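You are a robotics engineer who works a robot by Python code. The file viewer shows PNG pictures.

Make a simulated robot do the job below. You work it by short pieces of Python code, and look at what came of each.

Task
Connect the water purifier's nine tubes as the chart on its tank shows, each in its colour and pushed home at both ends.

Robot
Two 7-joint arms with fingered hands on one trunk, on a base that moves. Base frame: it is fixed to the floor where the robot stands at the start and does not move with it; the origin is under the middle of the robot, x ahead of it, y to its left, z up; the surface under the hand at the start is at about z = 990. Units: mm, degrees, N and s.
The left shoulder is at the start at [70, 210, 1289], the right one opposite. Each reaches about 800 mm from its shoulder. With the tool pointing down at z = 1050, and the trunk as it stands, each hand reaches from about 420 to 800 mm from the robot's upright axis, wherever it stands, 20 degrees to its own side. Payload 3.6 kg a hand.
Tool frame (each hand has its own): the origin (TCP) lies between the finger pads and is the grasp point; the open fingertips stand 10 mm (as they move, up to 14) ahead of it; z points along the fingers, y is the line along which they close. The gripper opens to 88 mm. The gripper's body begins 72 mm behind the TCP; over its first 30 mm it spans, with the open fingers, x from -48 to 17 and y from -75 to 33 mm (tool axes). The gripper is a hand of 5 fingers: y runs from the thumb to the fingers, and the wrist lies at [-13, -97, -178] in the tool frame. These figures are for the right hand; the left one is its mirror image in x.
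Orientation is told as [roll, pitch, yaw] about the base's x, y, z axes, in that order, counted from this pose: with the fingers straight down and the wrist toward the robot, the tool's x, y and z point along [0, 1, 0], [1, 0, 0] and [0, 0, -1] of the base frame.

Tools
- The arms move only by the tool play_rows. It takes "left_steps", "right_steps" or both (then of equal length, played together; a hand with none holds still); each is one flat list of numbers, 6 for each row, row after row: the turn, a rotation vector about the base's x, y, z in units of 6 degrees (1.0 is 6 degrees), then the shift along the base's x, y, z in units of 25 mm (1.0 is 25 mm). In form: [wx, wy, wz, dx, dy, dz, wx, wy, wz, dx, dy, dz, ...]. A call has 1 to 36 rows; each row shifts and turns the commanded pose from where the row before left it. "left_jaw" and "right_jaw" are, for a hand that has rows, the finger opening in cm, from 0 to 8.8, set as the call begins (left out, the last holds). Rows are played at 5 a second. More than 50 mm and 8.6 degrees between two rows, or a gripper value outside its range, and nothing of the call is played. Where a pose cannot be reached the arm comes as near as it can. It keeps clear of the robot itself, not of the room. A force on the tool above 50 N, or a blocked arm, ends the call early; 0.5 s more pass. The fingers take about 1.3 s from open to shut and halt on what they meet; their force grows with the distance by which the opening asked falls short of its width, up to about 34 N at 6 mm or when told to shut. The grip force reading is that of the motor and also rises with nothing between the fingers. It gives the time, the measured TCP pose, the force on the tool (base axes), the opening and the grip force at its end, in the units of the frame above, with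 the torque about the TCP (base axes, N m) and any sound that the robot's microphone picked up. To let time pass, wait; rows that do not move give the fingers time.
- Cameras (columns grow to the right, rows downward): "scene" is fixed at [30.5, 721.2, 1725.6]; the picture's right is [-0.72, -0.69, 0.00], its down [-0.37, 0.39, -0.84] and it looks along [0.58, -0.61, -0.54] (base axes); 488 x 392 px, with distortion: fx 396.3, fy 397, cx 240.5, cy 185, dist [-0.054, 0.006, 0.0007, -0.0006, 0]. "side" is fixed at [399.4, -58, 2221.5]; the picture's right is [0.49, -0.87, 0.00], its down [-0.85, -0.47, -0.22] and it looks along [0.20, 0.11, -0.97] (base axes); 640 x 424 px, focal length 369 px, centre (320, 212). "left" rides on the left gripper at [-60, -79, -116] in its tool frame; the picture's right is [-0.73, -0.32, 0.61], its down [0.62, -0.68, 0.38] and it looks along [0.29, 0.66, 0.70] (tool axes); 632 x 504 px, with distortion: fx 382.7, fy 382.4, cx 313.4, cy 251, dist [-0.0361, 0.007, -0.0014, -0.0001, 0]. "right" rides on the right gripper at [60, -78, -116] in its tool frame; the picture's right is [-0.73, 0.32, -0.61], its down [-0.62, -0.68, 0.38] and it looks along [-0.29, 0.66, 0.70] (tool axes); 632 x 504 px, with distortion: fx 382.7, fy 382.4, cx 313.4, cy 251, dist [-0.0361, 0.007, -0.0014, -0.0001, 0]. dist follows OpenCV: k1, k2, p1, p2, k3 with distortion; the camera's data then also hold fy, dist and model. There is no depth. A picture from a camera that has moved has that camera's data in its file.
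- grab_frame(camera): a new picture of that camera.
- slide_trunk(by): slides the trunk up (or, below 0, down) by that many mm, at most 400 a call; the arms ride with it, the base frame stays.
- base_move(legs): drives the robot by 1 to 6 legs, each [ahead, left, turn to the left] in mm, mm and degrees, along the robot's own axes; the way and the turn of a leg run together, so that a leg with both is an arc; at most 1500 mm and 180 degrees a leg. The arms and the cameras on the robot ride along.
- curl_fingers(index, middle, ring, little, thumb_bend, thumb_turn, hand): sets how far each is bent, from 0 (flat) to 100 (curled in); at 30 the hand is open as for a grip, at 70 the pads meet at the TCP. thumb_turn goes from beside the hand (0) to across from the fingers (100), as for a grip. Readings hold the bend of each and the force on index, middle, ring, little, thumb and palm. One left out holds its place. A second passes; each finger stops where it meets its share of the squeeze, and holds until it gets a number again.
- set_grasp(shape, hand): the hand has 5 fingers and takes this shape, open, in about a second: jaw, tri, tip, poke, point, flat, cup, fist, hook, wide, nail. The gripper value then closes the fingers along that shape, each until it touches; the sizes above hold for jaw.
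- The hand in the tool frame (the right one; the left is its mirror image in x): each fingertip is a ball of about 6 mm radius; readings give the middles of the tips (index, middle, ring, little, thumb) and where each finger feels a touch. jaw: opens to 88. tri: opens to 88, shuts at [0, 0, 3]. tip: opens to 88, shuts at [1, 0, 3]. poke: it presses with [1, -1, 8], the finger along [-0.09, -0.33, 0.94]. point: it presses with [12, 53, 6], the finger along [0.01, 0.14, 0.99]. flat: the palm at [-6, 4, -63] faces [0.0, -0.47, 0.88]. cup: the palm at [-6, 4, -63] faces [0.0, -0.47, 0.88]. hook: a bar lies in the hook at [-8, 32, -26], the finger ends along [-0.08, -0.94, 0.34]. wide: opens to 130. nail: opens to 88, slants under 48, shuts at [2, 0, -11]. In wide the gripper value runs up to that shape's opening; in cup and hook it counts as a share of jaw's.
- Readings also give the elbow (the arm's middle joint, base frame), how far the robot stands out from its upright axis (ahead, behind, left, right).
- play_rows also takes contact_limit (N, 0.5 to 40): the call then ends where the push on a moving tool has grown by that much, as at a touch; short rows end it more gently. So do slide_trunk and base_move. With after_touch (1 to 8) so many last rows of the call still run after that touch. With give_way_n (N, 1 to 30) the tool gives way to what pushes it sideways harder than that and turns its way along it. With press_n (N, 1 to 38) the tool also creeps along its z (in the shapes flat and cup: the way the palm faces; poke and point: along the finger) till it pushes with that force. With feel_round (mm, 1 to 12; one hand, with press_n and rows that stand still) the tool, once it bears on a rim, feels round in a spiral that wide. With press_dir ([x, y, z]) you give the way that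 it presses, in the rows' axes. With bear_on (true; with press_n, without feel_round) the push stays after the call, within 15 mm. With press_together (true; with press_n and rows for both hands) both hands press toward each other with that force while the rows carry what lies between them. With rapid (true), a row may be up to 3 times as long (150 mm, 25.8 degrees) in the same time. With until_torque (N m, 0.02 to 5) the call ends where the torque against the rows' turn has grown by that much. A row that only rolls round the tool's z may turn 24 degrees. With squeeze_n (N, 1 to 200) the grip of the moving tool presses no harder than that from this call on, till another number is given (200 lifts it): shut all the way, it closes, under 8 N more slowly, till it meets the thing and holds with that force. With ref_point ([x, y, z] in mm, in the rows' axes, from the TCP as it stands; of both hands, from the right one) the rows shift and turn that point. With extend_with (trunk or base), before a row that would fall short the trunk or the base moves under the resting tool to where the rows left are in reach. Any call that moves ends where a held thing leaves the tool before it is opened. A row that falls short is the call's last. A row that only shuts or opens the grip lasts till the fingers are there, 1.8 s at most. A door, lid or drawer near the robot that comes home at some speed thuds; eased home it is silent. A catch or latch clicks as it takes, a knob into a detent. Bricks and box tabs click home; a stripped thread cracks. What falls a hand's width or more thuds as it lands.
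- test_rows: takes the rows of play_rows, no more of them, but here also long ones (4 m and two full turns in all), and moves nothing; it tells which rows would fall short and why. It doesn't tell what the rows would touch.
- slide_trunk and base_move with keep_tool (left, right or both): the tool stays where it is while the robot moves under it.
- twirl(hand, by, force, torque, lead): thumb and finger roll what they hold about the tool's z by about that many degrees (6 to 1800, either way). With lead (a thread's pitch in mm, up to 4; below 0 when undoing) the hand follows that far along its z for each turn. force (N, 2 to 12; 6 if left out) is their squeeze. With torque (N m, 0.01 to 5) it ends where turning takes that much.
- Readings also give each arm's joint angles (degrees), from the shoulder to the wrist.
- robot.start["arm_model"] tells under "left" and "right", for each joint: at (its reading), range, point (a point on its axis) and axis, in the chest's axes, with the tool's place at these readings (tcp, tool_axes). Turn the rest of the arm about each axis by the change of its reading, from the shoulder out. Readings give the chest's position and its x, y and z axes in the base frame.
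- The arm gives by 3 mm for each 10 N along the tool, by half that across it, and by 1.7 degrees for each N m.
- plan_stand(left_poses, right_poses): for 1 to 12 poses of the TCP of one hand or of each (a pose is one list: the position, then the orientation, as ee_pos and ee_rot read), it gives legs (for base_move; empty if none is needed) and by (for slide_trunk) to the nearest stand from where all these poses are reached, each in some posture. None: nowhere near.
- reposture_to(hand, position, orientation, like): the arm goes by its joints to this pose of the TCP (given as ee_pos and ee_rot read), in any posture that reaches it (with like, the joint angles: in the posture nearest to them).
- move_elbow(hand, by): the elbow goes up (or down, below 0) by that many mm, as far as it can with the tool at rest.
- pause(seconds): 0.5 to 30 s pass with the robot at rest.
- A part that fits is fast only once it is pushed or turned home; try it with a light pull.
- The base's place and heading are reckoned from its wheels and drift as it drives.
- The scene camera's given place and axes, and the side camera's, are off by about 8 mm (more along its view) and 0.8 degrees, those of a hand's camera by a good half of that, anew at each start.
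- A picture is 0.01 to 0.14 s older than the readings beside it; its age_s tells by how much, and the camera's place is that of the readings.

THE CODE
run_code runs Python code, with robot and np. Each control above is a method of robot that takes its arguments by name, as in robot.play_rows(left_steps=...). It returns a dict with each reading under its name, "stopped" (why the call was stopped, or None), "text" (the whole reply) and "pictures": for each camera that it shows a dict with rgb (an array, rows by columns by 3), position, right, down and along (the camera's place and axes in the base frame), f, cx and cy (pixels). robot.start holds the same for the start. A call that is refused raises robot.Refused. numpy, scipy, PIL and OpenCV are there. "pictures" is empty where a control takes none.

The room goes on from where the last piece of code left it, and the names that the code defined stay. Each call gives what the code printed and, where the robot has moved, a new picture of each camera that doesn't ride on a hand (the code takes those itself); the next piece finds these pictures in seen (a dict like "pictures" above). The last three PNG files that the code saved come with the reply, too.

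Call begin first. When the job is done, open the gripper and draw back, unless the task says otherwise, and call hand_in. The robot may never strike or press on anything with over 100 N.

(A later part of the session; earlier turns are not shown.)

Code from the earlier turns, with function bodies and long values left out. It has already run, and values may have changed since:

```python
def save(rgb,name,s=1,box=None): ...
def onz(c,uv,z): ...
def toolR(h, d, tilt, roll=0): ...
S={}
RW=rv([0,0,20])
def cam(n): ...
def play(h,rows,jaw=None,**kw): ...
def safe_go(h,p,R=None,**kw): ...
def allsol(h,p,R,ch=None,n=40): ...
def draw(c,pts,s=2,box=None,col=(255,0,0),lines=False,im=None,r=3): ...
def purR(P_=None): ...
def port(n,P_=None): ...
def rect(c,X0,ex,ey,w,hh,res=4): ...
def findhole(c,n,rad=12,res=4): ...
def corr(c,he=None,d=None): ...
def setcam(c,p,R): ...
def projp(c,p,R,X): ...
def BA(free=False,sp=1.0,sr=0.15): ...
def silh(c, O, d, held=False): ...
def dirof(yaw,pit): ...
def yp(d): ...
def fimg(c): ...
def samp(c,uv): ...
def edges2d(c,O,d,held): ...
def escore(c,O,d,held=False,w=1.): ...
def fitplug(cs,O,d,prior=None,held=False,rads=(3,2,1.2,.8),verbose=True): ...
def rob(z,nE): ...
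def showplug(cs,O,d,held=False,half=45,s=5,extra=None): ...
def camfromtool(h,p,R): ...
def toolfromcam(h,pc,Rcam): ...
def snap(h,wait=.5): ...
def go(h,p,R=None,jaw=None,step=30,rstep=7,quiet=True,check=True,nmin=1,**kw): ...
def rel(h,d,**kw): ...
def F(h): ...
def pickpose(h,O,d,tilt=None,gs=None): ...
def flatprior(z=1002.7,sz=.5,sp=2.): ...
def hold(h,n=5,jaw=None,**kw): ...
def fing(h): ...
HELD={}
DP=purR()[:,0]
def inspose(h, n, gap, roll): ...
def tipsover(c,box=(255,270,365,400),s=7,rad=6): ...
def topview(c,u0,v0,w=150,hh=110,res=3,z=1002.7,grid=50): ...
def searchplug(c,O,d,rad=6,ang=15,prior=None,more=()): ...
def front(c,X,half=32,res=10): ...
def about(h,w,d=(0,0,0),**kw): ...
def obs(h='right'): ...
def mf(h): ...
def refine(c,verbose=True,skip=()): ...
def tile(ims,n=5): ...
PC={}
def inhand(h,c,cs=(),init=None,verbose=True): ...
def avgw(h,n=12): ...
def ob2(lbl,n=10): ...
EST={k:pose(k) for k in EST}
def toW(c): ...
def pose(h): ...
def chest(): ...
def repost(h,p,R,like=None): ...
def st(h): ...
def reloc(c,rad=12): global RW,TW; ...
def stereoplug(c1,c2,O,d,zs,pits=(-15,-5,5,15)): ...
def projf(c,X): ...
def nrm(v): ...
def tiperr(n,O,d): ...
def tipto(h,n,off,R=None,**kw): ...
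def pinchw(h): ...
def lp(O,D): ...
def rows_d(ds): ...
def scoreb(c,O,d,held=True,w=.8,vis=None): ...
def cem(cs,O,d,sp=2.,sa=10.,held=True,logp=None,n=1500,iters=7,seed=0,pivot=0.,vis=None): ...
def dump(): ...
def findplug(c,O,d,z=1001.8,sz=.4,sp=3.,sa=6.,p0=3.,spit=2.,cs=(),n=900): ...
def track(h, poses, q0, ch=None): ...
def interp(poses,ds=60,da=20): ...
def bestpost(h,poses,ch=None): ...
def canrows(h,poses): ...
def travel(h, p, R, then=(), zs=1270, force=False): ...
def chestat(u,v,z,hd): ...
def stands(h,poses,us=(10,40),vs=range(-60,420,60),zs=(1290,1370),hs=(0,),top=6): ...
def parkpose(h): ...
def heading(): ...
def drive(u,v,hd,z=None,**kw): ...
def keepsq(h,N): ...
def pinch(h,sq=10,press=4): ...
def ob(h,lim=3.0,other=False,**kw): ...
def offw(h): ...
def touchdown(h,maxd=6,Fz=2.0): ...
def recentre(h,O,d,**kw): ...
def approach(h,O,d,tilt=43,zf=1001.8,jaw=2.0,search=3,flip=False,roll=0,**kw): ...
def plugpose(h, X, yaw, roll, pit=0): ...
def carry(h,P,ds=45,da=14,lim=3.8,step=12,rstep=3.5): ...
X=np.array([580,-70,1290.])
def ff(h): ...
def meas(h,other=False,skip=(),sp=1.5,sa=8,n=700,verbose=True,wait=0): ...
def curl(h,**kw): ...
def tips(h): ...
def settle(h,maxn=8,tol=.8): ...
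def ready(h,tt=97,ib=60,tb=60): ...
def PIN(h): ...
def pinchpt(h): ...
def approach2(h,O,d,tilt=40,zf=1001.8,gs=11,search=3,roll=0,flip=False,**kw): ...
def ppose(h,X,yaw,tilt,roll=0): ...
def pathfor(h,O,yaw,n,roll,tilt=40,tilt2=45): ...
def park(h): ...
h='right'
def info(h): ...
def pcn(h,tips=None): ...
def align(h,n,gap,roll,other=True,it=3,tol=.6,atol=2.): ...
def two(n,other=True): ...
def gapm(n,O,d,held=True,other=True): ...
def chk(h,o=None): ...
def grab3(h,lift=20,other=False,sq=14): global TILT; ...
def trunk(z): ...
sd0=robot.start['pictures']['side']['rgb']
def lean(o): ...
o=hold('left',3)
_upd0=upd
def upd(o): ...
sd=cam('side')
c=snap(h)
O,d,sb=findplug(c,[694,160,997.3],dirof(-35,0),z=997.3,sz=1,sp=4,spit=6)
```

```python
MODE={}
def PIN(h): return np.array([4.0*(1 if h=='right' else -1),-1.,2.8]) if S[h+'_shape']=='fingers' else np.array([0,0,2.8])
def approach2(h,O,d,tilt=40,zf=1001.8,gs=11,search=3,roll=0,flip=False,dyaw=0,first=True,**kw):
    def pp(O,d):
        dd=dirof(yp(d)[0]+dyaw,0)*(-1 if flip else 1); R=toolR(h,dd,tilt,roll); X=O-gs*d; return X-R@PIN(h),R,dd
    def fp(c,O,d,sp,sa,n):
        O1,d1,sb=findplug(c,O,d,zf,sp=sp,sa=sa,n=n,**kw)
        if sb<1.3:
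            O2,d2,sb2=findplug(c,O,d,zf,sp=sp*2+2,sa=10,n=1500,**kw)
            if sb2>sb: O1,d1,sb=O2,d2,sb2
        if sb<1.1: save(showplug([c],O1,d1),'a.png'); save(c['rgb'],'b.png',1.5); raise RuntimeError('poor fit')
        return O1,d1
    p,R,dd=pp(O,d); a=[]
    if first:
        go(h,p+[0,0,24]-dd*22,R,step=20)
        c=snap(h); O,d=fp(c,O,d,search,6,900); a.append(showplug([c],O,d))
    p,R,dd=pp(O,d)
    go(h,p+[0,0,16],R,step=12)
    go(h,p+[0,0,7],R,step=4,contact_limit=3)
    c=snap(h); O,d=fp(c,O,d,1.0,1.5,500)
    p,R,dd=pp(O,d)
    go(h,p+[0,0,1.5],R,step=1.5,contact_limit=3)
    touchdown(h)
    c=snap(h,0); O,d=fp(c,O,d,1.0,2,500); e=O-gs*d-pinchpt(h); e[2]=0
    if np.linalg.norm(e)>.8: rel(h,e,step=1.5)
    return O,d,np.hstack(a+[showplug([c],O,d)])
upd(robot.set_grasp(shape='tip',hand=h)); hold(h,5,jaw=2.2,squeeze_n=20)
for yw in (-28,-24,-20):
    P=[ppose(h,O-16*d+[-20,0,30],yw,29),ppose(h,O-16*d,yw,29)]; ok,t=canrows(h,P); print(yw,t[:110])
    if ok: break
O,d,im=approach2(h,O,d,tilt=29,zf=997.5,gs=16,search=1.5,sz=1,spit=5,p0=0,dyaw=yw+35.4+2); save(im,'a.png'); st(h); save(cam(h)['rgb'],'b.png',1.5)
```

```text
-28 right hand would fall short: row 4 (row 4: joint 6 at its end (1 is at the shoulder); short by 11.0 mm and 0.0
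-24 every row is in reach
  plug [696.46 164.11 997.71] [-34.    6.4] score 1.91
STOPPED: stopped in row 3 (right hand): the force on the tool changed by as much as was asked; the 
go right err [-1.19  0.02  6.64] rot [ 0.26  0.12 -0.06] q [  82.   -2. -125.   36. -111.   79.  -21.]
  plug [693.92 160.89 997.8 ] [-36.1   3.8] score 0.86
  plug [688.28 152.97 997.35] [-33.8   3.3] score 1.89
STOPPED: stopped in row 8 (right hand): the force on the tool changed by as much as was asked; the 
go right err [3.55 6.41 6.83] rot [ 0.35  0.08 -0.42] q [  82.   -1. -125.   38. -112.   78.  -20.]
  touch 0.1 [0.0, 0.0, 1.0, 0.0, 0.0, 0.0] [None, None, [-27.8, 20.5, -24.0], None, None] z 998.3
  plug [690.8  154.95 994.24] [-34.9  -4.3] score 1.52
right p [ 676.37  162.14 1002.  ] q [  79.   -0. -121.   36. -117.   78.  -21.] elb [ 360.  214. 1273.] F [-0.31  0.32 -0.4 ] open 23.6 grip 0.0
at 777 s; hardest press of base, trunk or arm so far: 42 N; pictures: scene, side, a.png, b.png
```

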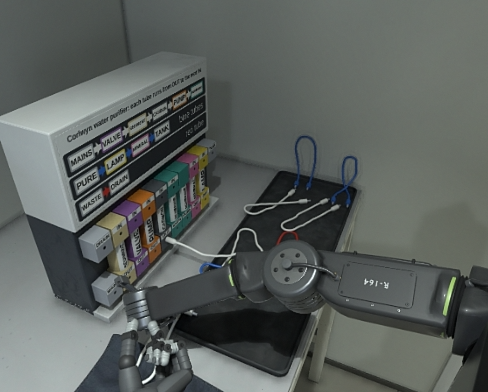

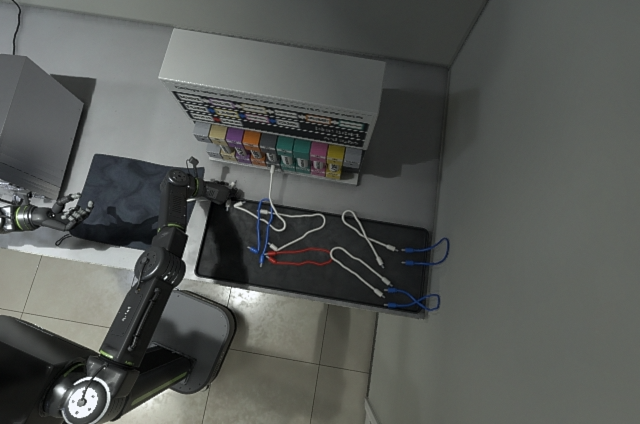

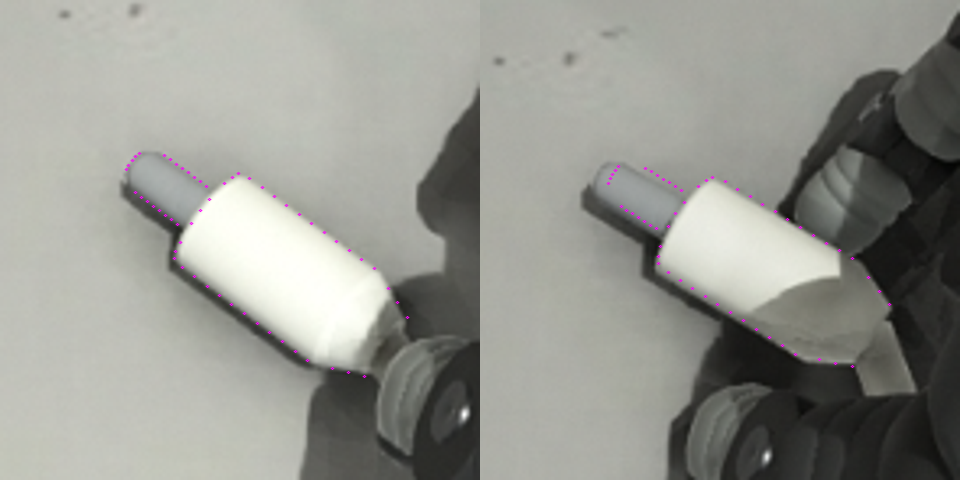

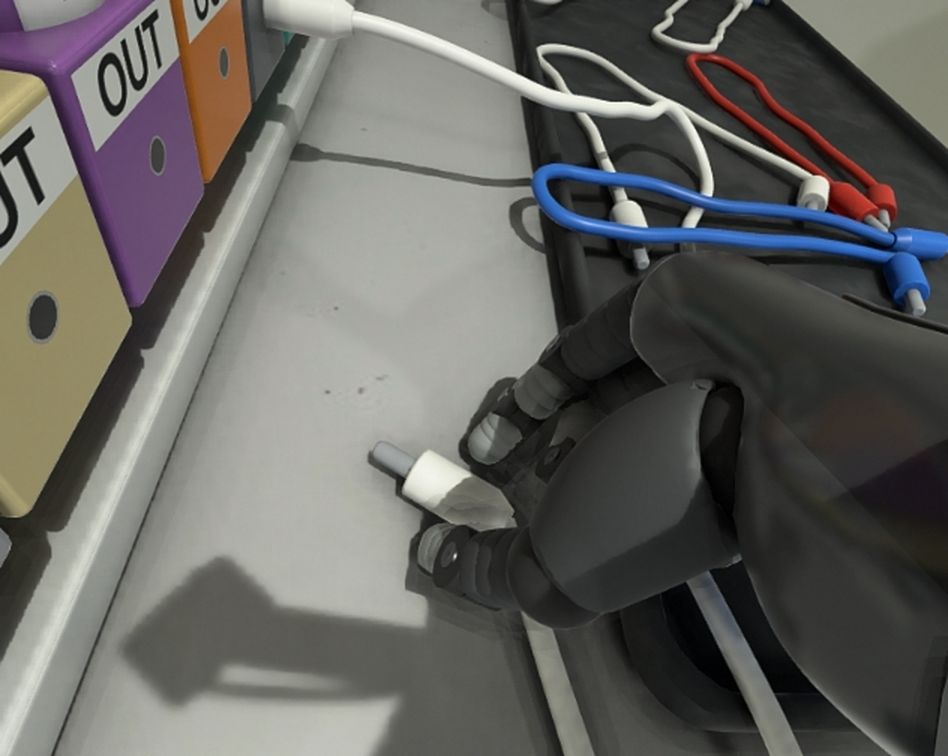

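```python
for k in range(5):
    hold(h,2); f=S[h+'_finger forces']
    if f[0]+f[4]>1 or mf(h)[2]>5: break
    rel(h,[0,0,-.8])
print(f,mf(h),pinchpt(h))
hold(h,7,jaw=0,squeeze_n=7); info(h); HELD.pop(h,None); GS=16; TILT=29; ims=[]
rel(h,[0,0,12],step=6); chk(h); O,d,cs=ob(h,6); info(h)
rel(h,[5,0,20],step=6); chk(h); O,d,cs=ob(h,6); info(h)
save(tile(ims,2),'a.png'); save(cs[0]['rgb'],'b.png',1.5)
```

```text
[0.0, 0.0, 2.9, 0.0, 1.5, 0.0] [-0.56 -0.57  4.  ] [677.71 164.08 996.31]
   bend [65.0, 100.0] [65.0, 100.0] I [0.0, 11.1, 2.4] M [-7.0, -3.2, -50.1] T [0.1, -10.7, 1.9] ff [7.1, 0.0, 7.7] touch [[-0.1, 7.0, 4.2], [-27.5, 14.8, -23.7], [-1.2, -8.5, 3.5]]
  t785 tip [ 705.1  151.6 1010.8] yp [-21.6   8.2] tilt 20.8 side 0.9 s 15.3 out 1.8 sc 1.78 ff 2.7 0.1 2.8 op 10.2
   bend [65.0, 98.0] [65.0, 100.0] I [0.5, 11.3, 3.1] M [-7.8, -2.7, -46.5] T [1.1, -12.4, 3.4] ff [2.7, 0.1, 2.8] touch [[1.0, 7.8, 4.0], [0.2, -6.2, 3.0]]
  t786 tip [ 710.   151.2 1030.4] yp [-20.6   8.5] tilt 20.5 side -0.0 s 15.4 out 2.0 sc 1.70 ff 2.7 0.1 2.7 op 10.2
   bend [65.0, 98.0] [65.0, 100.0] I [0.5, 11.3, 3.1] M [-7.1, -1.5, -45.8] T [1.1, -12.4, 3.4] ff [2.7, 0.1, 2.7] touch [[1.0, 6.8, 4.1], [0.1, -6.5, 3.0]]
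at 786 s; hardest press of base, trunk or arm so far: 42 N; pictures: scene, side, a.png, b.png
```

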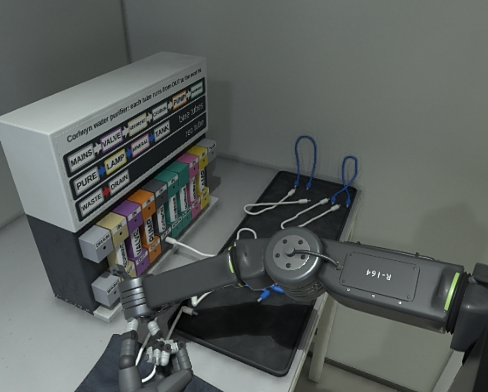

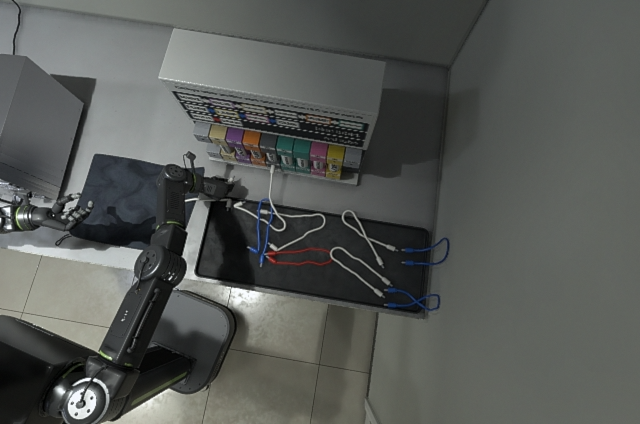

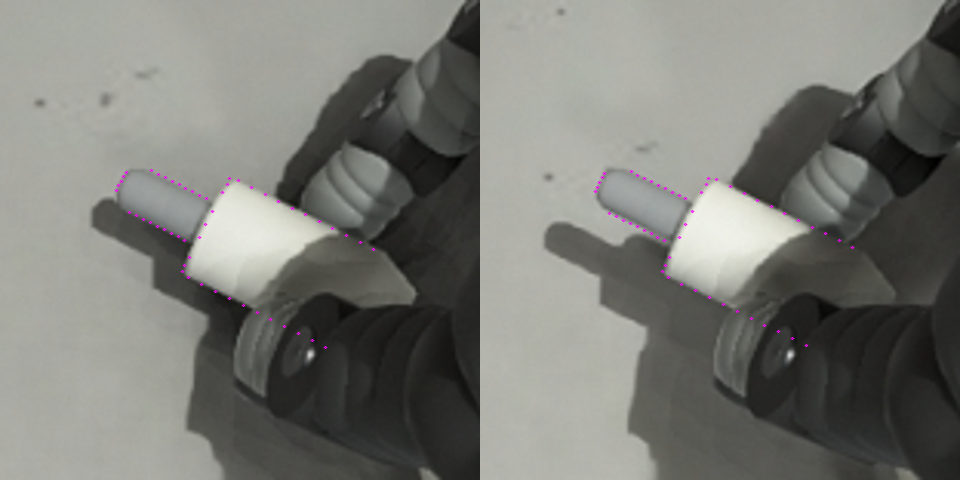

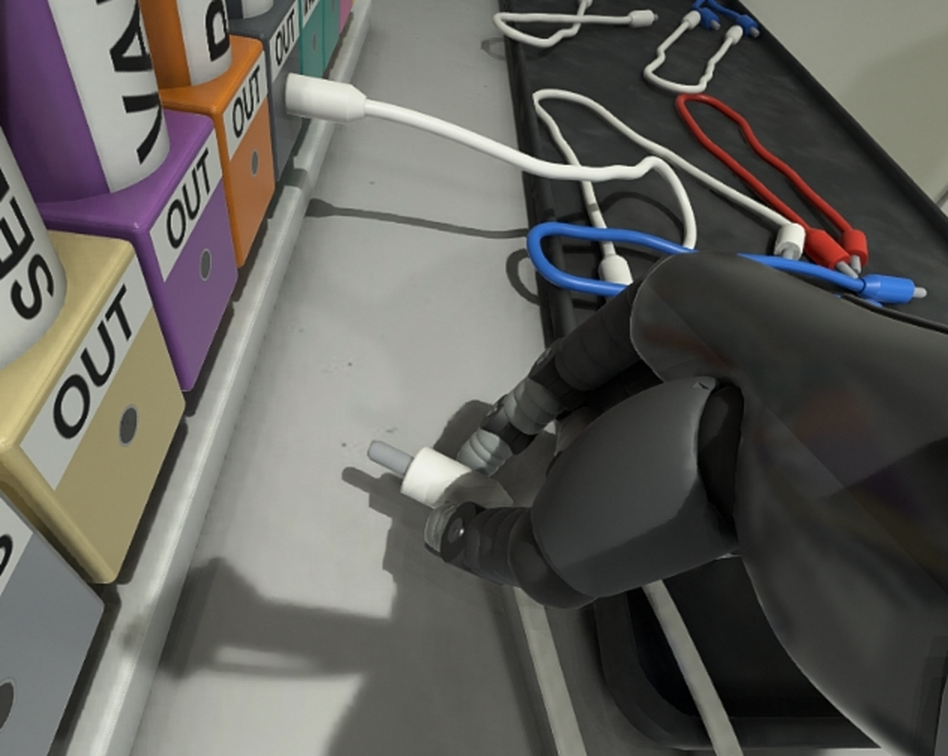

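```python
ims=[]; n='B0'
p,R=inspose(h,n,25,0); print(canrows(h,[(EST[h][0]+[0,10,30],EST[h][1]),(p,R),inspose(h,n,-12,0)]))
print(canrows(h,[(EST[h][0]+[0,10,30],EST[h][1]),inspose(h,n,25,6),inspose(h,n,-12,6)]))
```

```text
(False, 'right hand would fall short: row 5 (row 5: the arm is stretched; short by 17.0 mm and 0.0 degrees; no clear posture reaches the last pose from here; it does with the base 100.0 mm ahead and 0.0 to the left; it does with the tool turned by [26.0, -14.0, 7.0] degrees about the base axes; with extend_with the robot looks for a place from which the rows are in reach)')
(False, 'right hand would fall short: row 5 (row 5: the arm is stretched; short by 13.0 mm and 0.0 degrees; no clear posture reaches the last pose from here; it does with the base 100.0 mm ahead and 0.0 to the left; it does with the tool turned by [26.0, -14.0, 5.0] degrees about the base axes; with extend_with the robot looks for a place from which the rows are in reach)')
at 786 s; hardest press of base, trunk or arm so far: 42 N; pictures: scene, side
```

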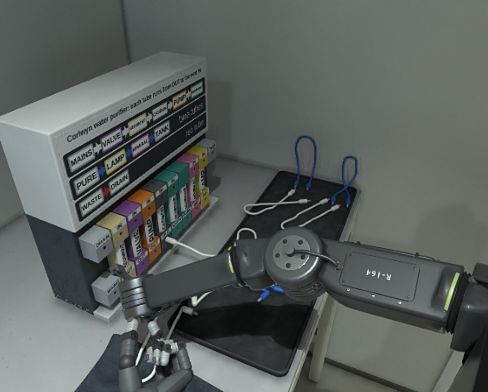

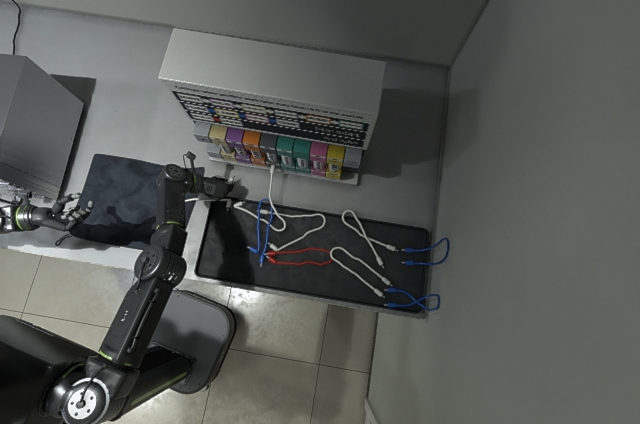

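```python
o=upd(robot.base_move(legs=[[0,0,14.]],keep_tool='right',contact_limit=15))
for k in EST: EST[k]=pose(k)
print(chest()[0],heading()); st('left'); chk(h)
c=snap(h); reloc(c); O,d,cs=ob(h,6)
print(canrows(h,[(EST[h][0]+[0,10,30],EST[h][1]),inspose(h,n,25,0),inspose(h,n,-12,0)]))
save(ims[-1],'a.png')
```

```text
[  45.15  471.96 1337.7 ] 1.0886514132097163
left p [ 499.13  531.15 1322.3 ] q [ 115.   64. -117.  139.   -6.  -11.  -39.] elb [ 249.  952. 1393.] F [-0.16  1.02  0.1 ] open 19.2 grip 0.1
reloc 3 [-0.58 -1.7   0.81 -0.01 -0.    0.17] res 0.02 chest [  43.88  468.32 1337.6 ]
  t790 tip [ 706.9  146.2 1030.8] yp [-22.2   8.9] tilt 20.1 side 1.3 s 15.5 out 2.9 sc 1.79 ff 2.6 0.1 2.9 op 12.1
(True, 'every row is in reach')
at 790 s; hardest press of base, trunk or arm so far: 42 N; pictures: scene, side, a.png
```

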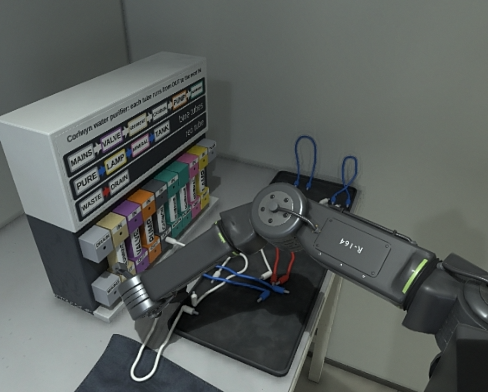

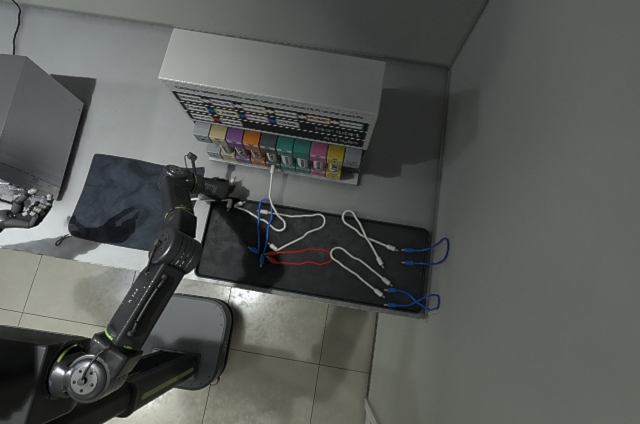

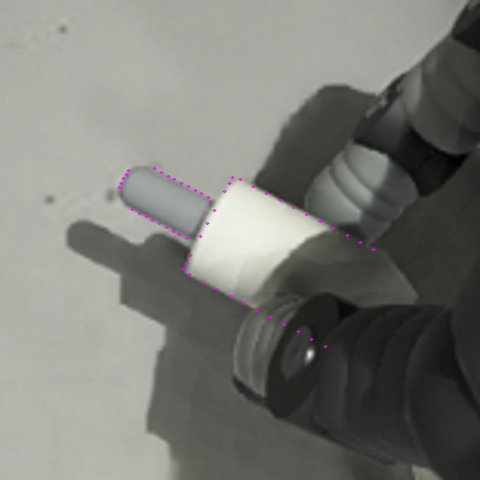

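```python
ims=[]
p,R=inspose(h,n,25,0)
O,d,cs=carry(h,[(EST[h][0]+[-10,15,25],EST[h][1]),(p,R)],ds=40,lim=5,step=8)
O,d,cs=align(h,n,12,0,other=False,it=1); O,d,cs=align(h,n,3,0,other=False,it=2)
save(tile(ims,4),'a.png',.7); save(cs[0]['rgb'],'b.png',1.5)
```

```text
t792 tip [ 698.2  162.1 1056. ] yp [-20.6   8.3] tilt 20.9 side -0.2 s 15.4 out 2.2 sc 1.87 ff 2.8 0.0 2.7 op 12.1
  t793 tip [ 714.5  191.3 1058. ] yp [-11.3   0.9] tilt 23.6 side 0.6 s 15.8 out 1.2 sc 1.91 ff 2.8 0.0 2.6 op 12.7
  t794 tip [ 733.   222.1 1060.3] yp [-0.4 -3.6] tilt 23.9 side 0.6 s 15.8 out 1.0 sc 1.85 ff 2.7 0.0 2.8 op 12.7
  t796 tip [ 745.2  220.2 1058.8] yp [-4.4 -3.3] tilt 26.9 side 3.8 s 15.4 out 2.3 sc 1.85 ff 2.6 0.0 2.7 op 9.4
  aim [-12.35  -0.38  -1.78] [-3.  -3.3]
  t798 tip [ 754.8  220.  1058.6] yp [-0.9  1.1] tilt 25.8 side 3.2 s 15.2 out 2.6 sc 1.73 ff 2.5 0.1 2.7 op 9.4
  t799 tip [ 755.6  219.7 1062.4] yp [-1.4  0.3] tilt 26.0 side 3.2 s 15.1 out 2.3 sc 1.76 ff 2.6 0.0 2.7 op 9.4
  aim [-1.93 -0.66  1.83] [-0.   0.2]
at 799 s; hardest press of base, trunk or arm so far: 42 N; pictures: scene, side, a.png, b.png
```

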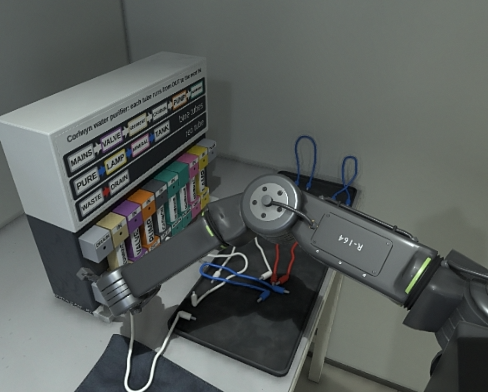

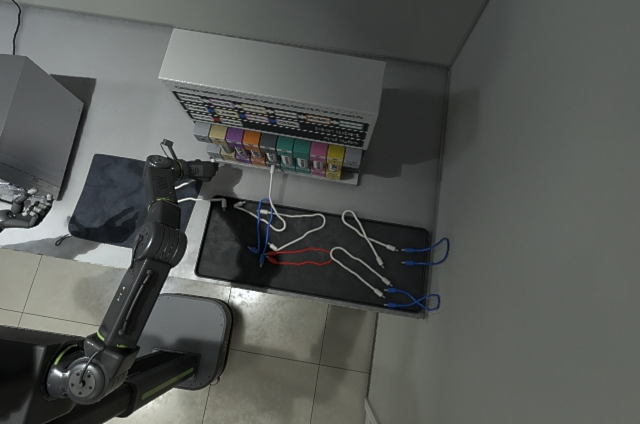

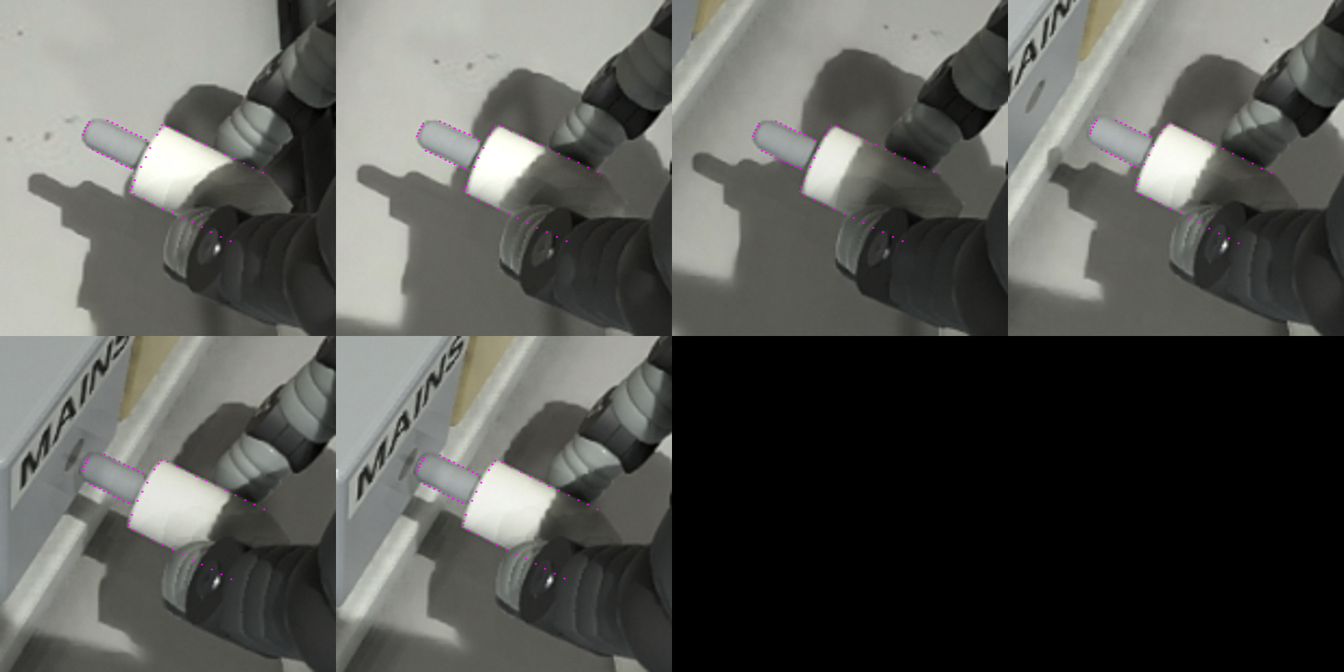

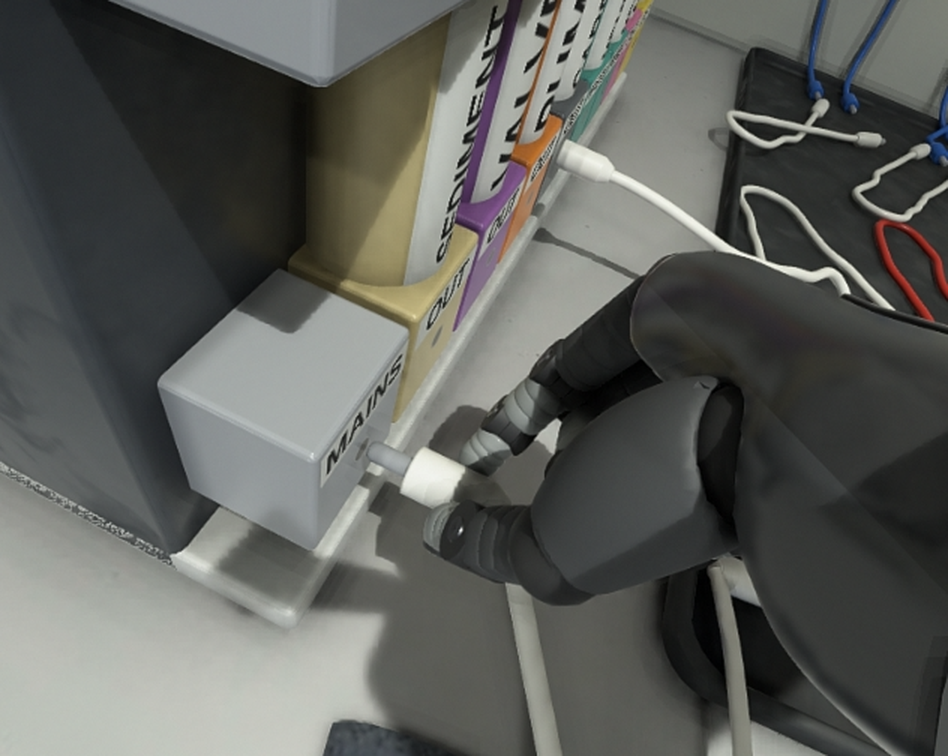

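```python
ims=[]; hold(h,3); F0=mf(h); print(F0)
play(h,rows_d([[0,.5,-1.2]])+[[0]*6]*2)
for k in range(5):
    o=play(h,rows_d([DP*1.0]*2)+[[0]*6]*3); chk(h,o); O,d=gapm(n,O,d,other=False)
    if (F0-mf(h))@DP>2: break
save(tile(ims,3),'a.png',.9)
```

```text
[ 0.02  0.07 -0.46]
   O [-13.3  -1.1  -1.4] [2.8 6.2] s 15.4 out 5.9 sc 1.99 F [-0.  -0.4 -0.3] 2.6 0.1 2.6
   O [-10.1  -0.3  -1.1] [4.  6.5] s 15.3 out 4.8 sc 1.99 F [-0.4  0.3  0.1] 2.6 0.0 2.7
   O [-10.6  -2.   -1.3] [ 6.8 10.4] s 14.3 out 5.9 sc 2.04 F [-1.   0.1  0.2] 2.8 0.0 2.8
   O [-8.8 -1.2 -0.7] [4.4 6.2] s 13.8 out 5.3 sc 2.12 F [-2.1  0.3  0.3] 5.9 0.1 5.7
at 805 s; hardest press of base, trunk or arm so far: 42 N; pictures: scene, side, a.png
```

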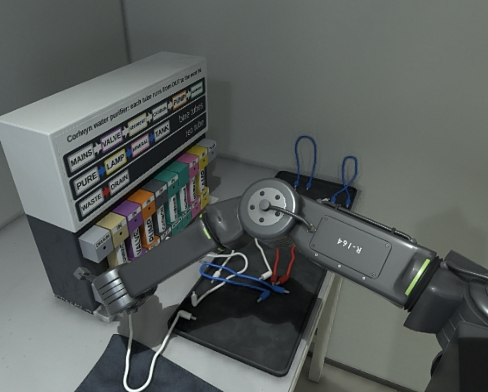

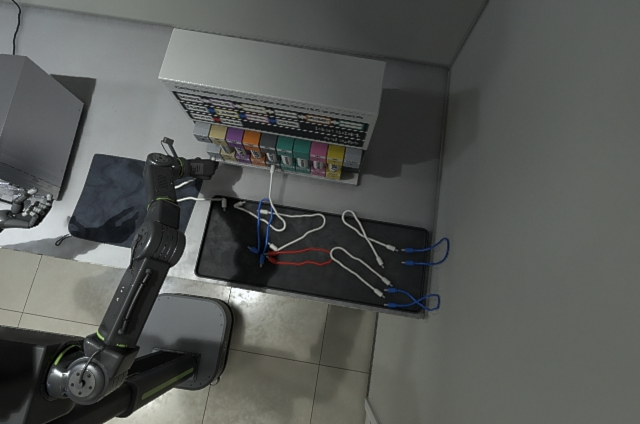

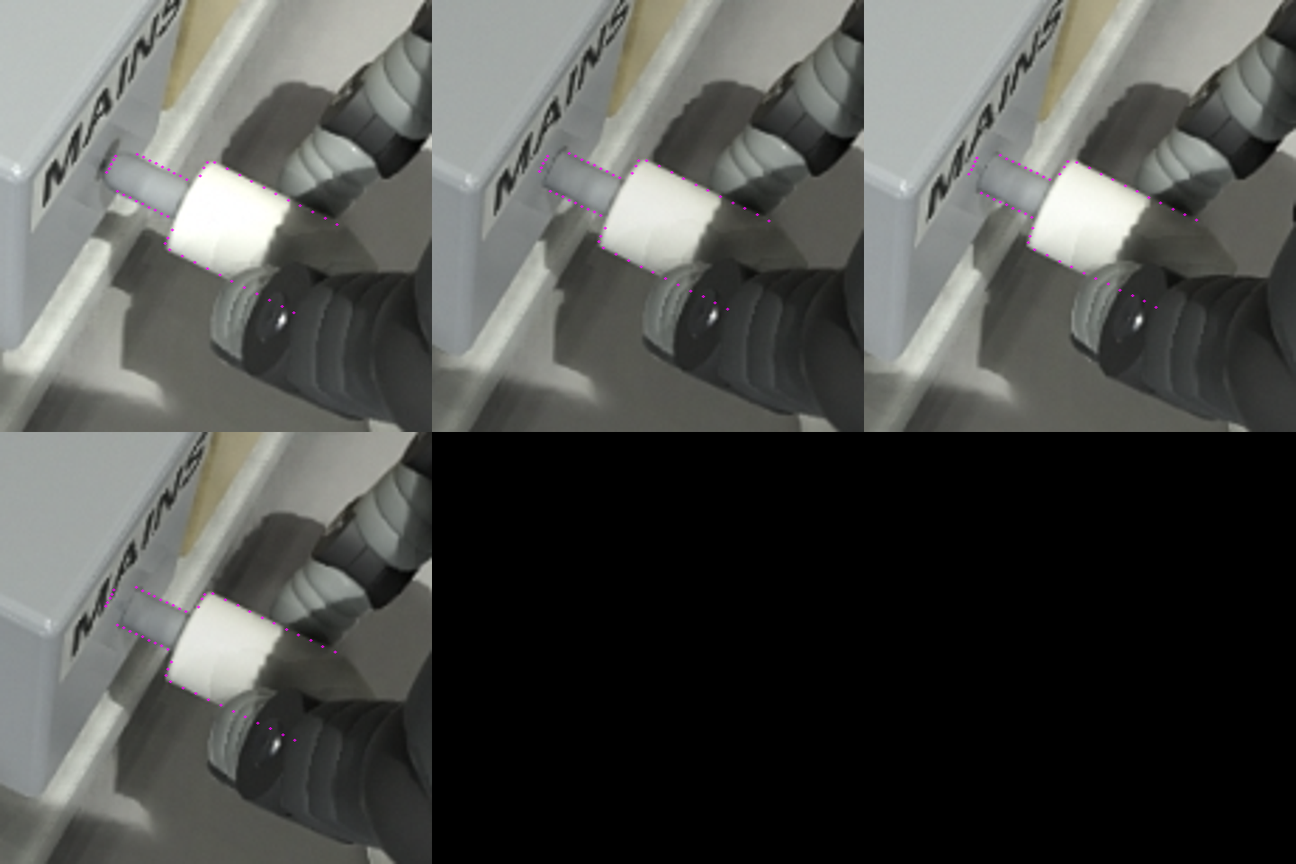

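```python
def circ(r,n=8,turns=1,r0=0):
    EY_=purR()[:,1]; EZ_=purR()[:,2]; pts=[np.zeros(3)]
    for k in range(n*turns+1):
        a=2*np.pi*k/n; pts.append(r*(np.cos(a)*EY_+np.sin(a)*EZ_))
    pts.append(np.zeros(3)); return rows_d(np.diff(pts,axis=0))
def wig(h,N,r,n=10,turns=1,**kw):
    p0=pose(h)[0]
    o=play(h,circ(r,n,turns)+[[0]*6]*3,press_n=N,press_dir=[float(x) for x in RW@DP],**kw)
    print('   wig adv %.1f'%((pose(h)[0]-p0)@DP),'F',np.round(mf(h),1),[l for l in o['text'].split('\n')[-2:] if 'press' in l and 'hardest' not in l]); return o
ims=[]
o=wig(h,5,1.5); chk(h,o); O,d=gapm(n,O,d,other=False); info(h)
save(tile(ims,1),'a.png',1.2)
```

```text
wig adv 2.1 F [-3.8 -0.3  0.1] []
   O [-8.3 -0.7  0.3] [-1.6 -3.4] s 13.4 out 2.3 sc 2.11 F [-3.8 -0.3  0.1] 6.6 0.1 6.0
   bend [66.0, 100.0] [65.0, 100.0] I [1.3, 9.6, 3.3] M [-6.9, -1.6, -48.8] T [1.3, -11.2, 1.8] ff [6.6, 0.1, 6.0] touch [[1.7, 7.3, 2.5], [-0.3, -6.7, 2.8]]
at 809 s; hardest press of base, trunk or arm so far: 42 N; pictures: scene, side, a.png
```

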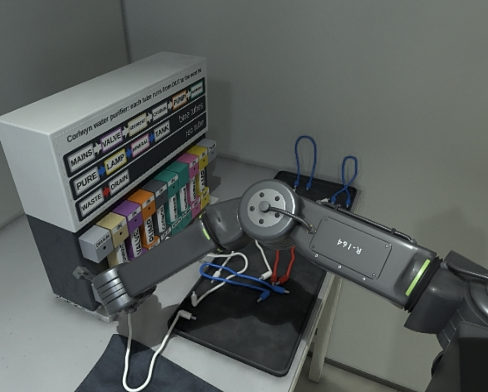

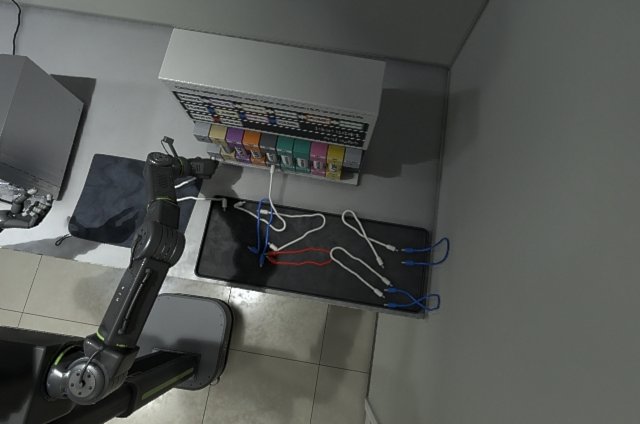

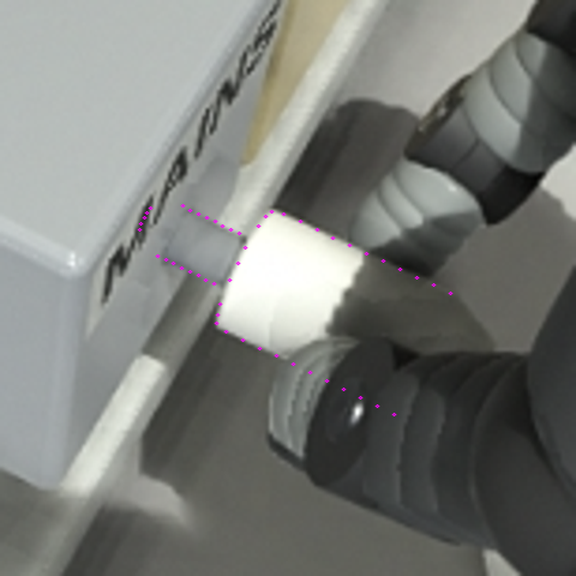

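```python
ims=[]
for N,sq in ((7,8),(9,9)):
    o=wig(h,N,1.5,squeeze_n=sq); chk(h,o); O,d=gapm(n,O,d,other=False); info(h)
    if (HELD[h][0]-PC[h])@HELD[h][1]<10: break
save(tile(ims,2),'a.png',1.2)
```

```text
wig adv 1.5 F [-5.3 -0.5 -0.9] []
   O [-6.3 -0.3  0.2] [-4.6 -6.9] s 12.4 out 1.9 sc 1.84 F [-5.3 -0.5 -0.9] 6.8 0.0 6.6
   bend [66.0, 100.0] [65.0, 100.0] I [1.3, 9.6, 3.3] M [-6.9, -1.6, -48.8] T [1.3, -11.2, 1.8] ff [6.8, 0.0, 6.6] touch [[0.5, 7.2, 4.0], [-0.7, -5.7, 3.5]]
   wig adv 0.9 F [-8.1  0.3  0.4] []
   O [-5.7  0.1 -0.2] [-0.3 -2.1] s 12.8 out 2.6 sc 1.84 F [-8.1  0.3  0.4] 7.5 0.0 7.3
   bend [65.0, 100.0] [67.0, 100.0] I [0.0, 10.8, 2.8] M [-6.9, -1.6, -48.8] T [0.6, -10.1, 2.2] ff [7.5, 0.0, 7.3] touch [[0.7, 7.5, 4.0], [-0.2, -6.3, 2.7]]
at 815 s; hardest press of base, trunk or arm so far: 42 N; pictures: scene, side, a.png
```

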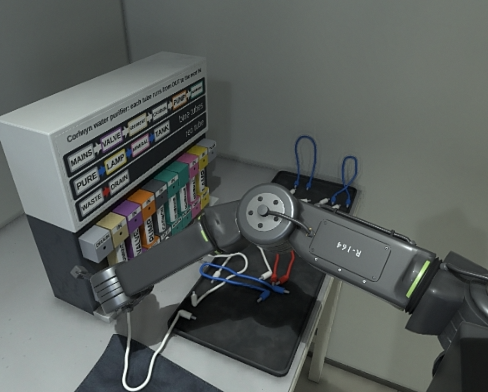

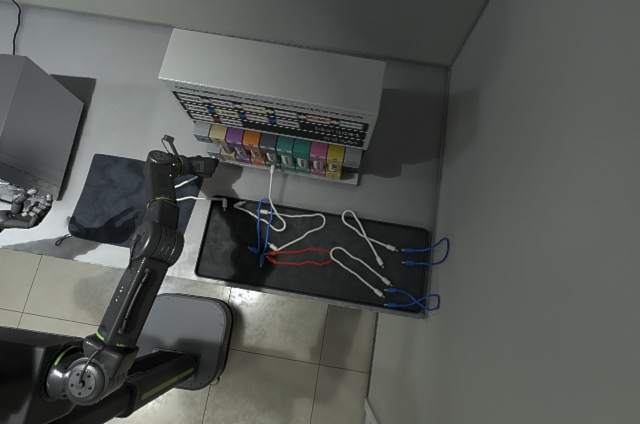

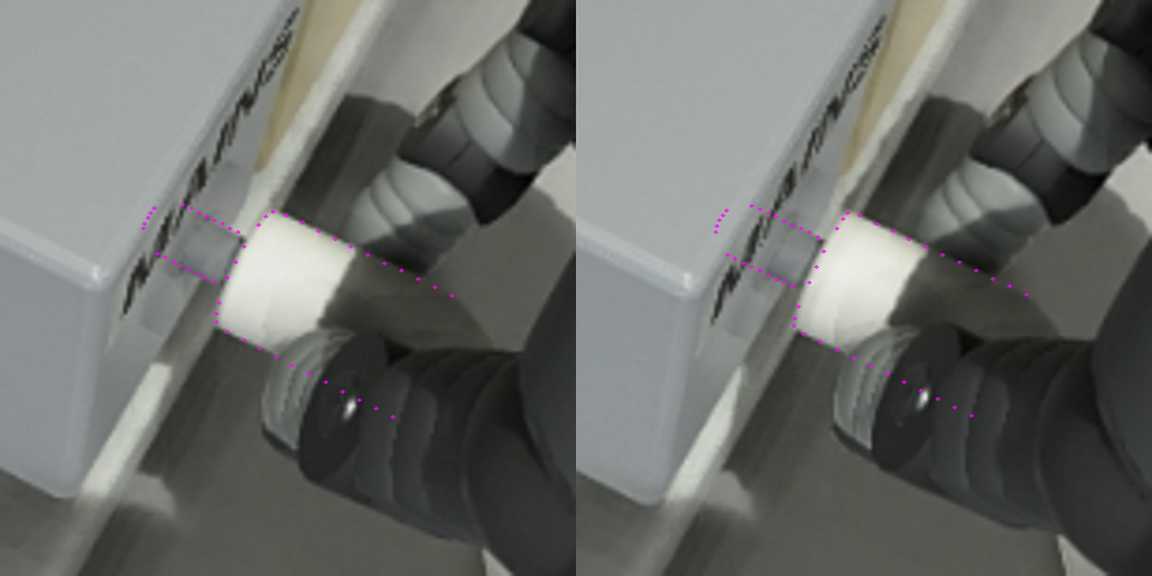

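```python
ims=[]
for N,sq in ((11,10),(13,11),(15,12),(17,12)):
    o=wig(h,N,1.5,squeeze_n=sq); chk(h,o); O,d=gapm(n,O,d,other=False); info(h)
    if (HELD[h][0]-PC[h])@HELD[h][1]<8 or 'heard' in o: break
save(tile(ims,4),'a.png',.8)
```

```text
wig adv 7.0 F [-5.6 -1.3  4.4] []
   O [ 2.3 -0.3  0.5] [-0.4  6.8] s 12.6 out 8.6 sc 1.43 F [-5.6 -1.3  4.4] 3.6 0.0 4.9
   bend [69.0, 98.0] [67.0, 100.0] I [2.1, 8.1, 2.6] M [-7.6, -3.1, -46.5] T [2.2, -8.4, 1.3] ff [3.6, 0.0, 4.9] touch [[0.0, 5.5, 4.3], [-0.1, -5.3, 5.0]]
   wig adv 5.8 F [-10.3  -0.7   5.4] []
   O [ 2.   1.6 -1.2] [0.9 2.9] s 6.9 out 9.3 sc 1.44 F [-10.3  -0.7   5.4] 10.8 0.1 5.0
   bend [70.0, 97.0] [66.0, 100.0] I [0.6, 7.2, 1.5] M [-6.5, -1.5, -44.8] T [1.1, -8.0, 1.0] ff [10.8, 0.1, 5.0] touch [[1.0, 6.0, 6.5], [0.3, -4.0, 4.2]]
at 822 s; hardest press of base, trunk or arm so far: 42 N; pictures: scene, side, a.png
```

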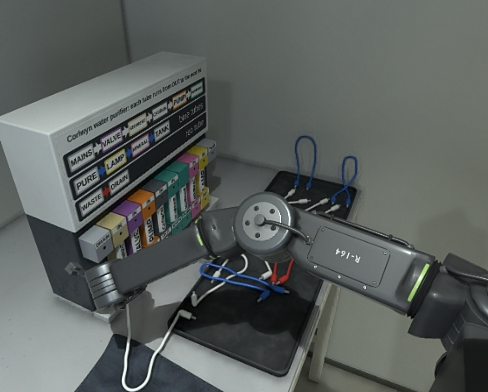

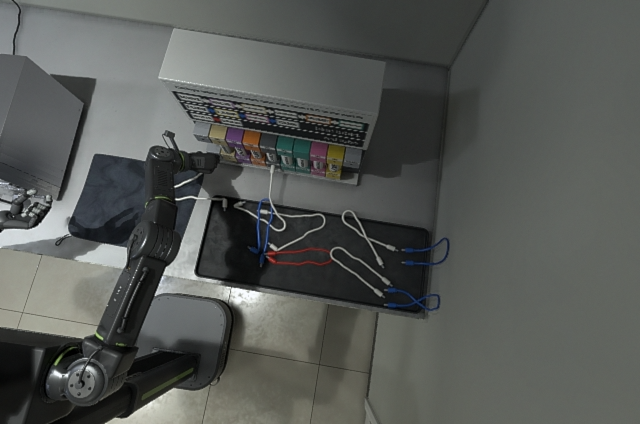

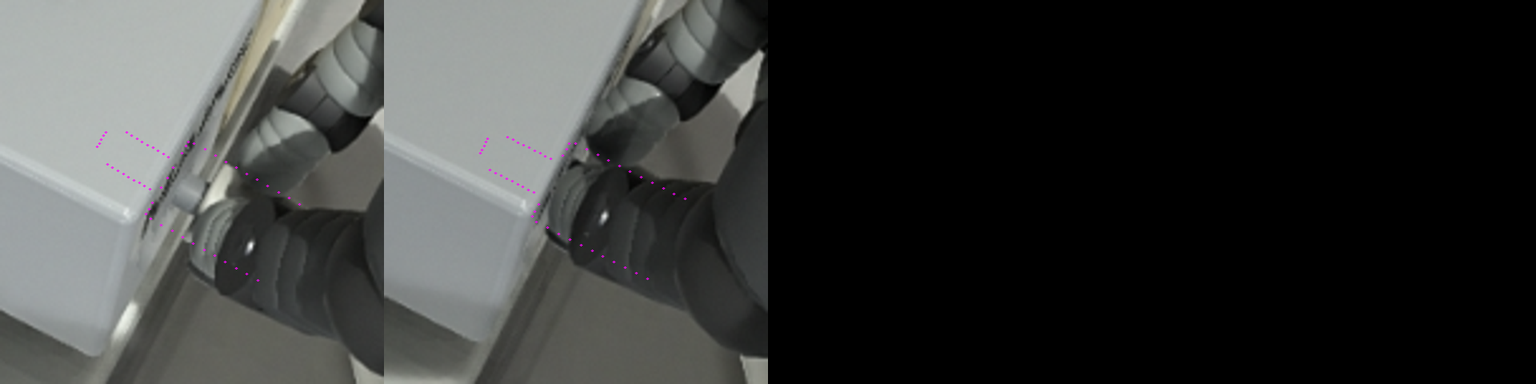

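```python
play(h,rows_d([-DP*1.5+[0,0,.7]]*2)+[[0]*6]*5,jaw=3.0); print(mf(h))
EST[h]=pose(h); rel(h,-DP*25+[0,0,10],step=8)
X=port(n)-DP*(6+30); go(h,*ppose(h,X+[-12,0,22],-1.4,50,5),step=10)
hold(h,2); ims=[]
O,d=gapm(n,port(n)-DP*6,DP,held=False,other=False); save(ims[-1],'a.png'); save(cam(h)['rgb'],'b.png',1.5)
```

```text
[-4.68  0.7   1.05]
STOPPED: stopped in row 3 (right hand): the held thing left the tool; the commanded pose is now the
go right err [21.    1.57 -8.19] rot [ 0.2  -0.09  0.2 ] q [  96.   17. -133.   57. -108.   69.  -30.]
Traceback (most recent call last):
  File "code140", line 2, in <module>
    EST[h]=pose(h); rel(h,-DP*25+[0,0,10],step=8)
                    ~~~^^^^^^^^^^^^^^^^^^^^^^^^^^
  File "code22", line 30, in rel
    def rel(h,d,**kw): return go(h,EST[h][0]+np.array(d,float),EST[h][1],**kw)
                              ~~^^^^^^^^^^^^^^^^^^^^^^^^^^^^^^^^^^^^^^^^^^^^^^
  File "code22", line 28, in go
    if o['stopped'] and 'contact_limit' not in kw: raise RuntimeError('stopped '+o['text'])
                                                   ^^^^^^^^^^^^^^^^^^^^^^^^^^^^^^^^^^^^^^^^
RuntimeError: stopped time: 825.3
left_ee_pos: [289.8, 661.4, 1322.1]
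left_ee_rot: [117.7, 44.4, -85.5]
left_wrist_force: [-0.5, 0.7, 0.4]
left_moment: [0.0, -0.02, 0.0]
left_opening: 19.2
left_grasp_force: 0.1
left_shape: tip
left_bend: [61.0, 93.0, 95.0, 96.0, 61.0, 100.0]
left_finger forces: [0.0, 0.1, 0.0, 0.0, 0.1, 0.1]
left_fingertips: [[-0.1, 15.7, 3.4], [8.0, -2.0, -40.9], [21.6, -5.6, -47.0], [31.2, -7.4, -51.2], [-0.2, -16.1, 1.4]]
left_joint angles: [114.0, 64.3, -116.9, 139.3, -6.7, -11.4, -38.7]
left_elbow: [-89.7, 968.0, 1393.6]
right_ee_pos: [629.9, 453.0, 1069.2]
right_ee_rot: [26.1, 0.2, -68.5]
right_wrist_force: [-0.8, -0.1, -0.6]
right_moment: [-0.02, 0.05, 0.01]
right_opening: 30.1
right_grasp_force: 0.0
right_shape: tip
right_bend: [56.0, 93.0, 96.0, 98.0, 57.0, 100.0]
right_finger forces: [0.0, 0.0, 0.0, 0.0, 0.0, 0.1]
right_fingertips: [[0.4, 20.8, 2.8], [-7.5, -3.1, -40.2], [-20.6, -6.0, -47.9], [-30.8, -7.6, -54.8], [-0.4, -21.0, 2.1]]
right_joint angles: [96.3, 16.6, -132.7, 57.2, -107.8, 68.8, -29.7]
right_elbow: [324.7, 320.4, 1356.3]
right joints allow a turn about the tool's z of: [30.0, -70.0]
trunk travel left (down, up): [-878.0, 62.0]
robot x, y, heading: [-123.9, 448.4, 21.1]
stands out: [715.0, 267.0, 543.0, 355.0]
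chest position: [-116.9, 449.5, 1341.7]
chest axes: [[0.9331, 0.3595, -0.0032], [-0.3595, 0.9331, -0.0005], [0.0028, 0.0016, 1.0]]
hardest press of base, trunk or arm so far: 42 N
stopped in row 3 (right hand): the held thing left the tool; the commanded pose is now the measured one
at 825 s; hardest press of base, trunk or arm so far: 42 N; pictures: scene, side
```

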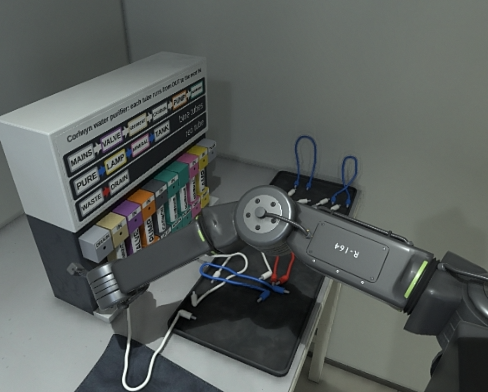

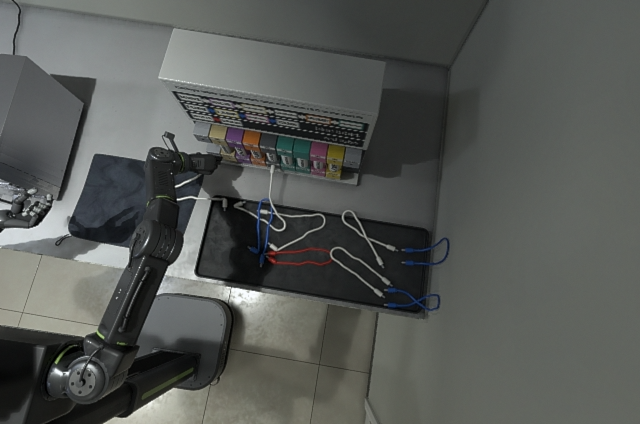

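```python
EST[h]=pose(h); rel(h,-DP*20+[0,0,12],step=8)
X=port(n)-DP*(6+30); go(h,*ppose(h,X+[-12,0,22],-1.4,45,5),step=10)
hold(h,2); ims=[]
O,d=gapm(n,port(n)-DP*6,DP,held=False,other=False); save(ims[-1],'a.png'); save(cam(h)['rgb'],'b.png',1.5)
```

```text
O [-4.5 -0.4 -0.5] [ 1.1 -0.2] s 43.7 out 7.8 sc 2.26 F [ 0.1 -0.  -0. ] 0.0 0.1 0.0
at 828 s; hardest press of base, trunk or arm so far: 42 N; pictures: scene, side, a.png, b.png
```

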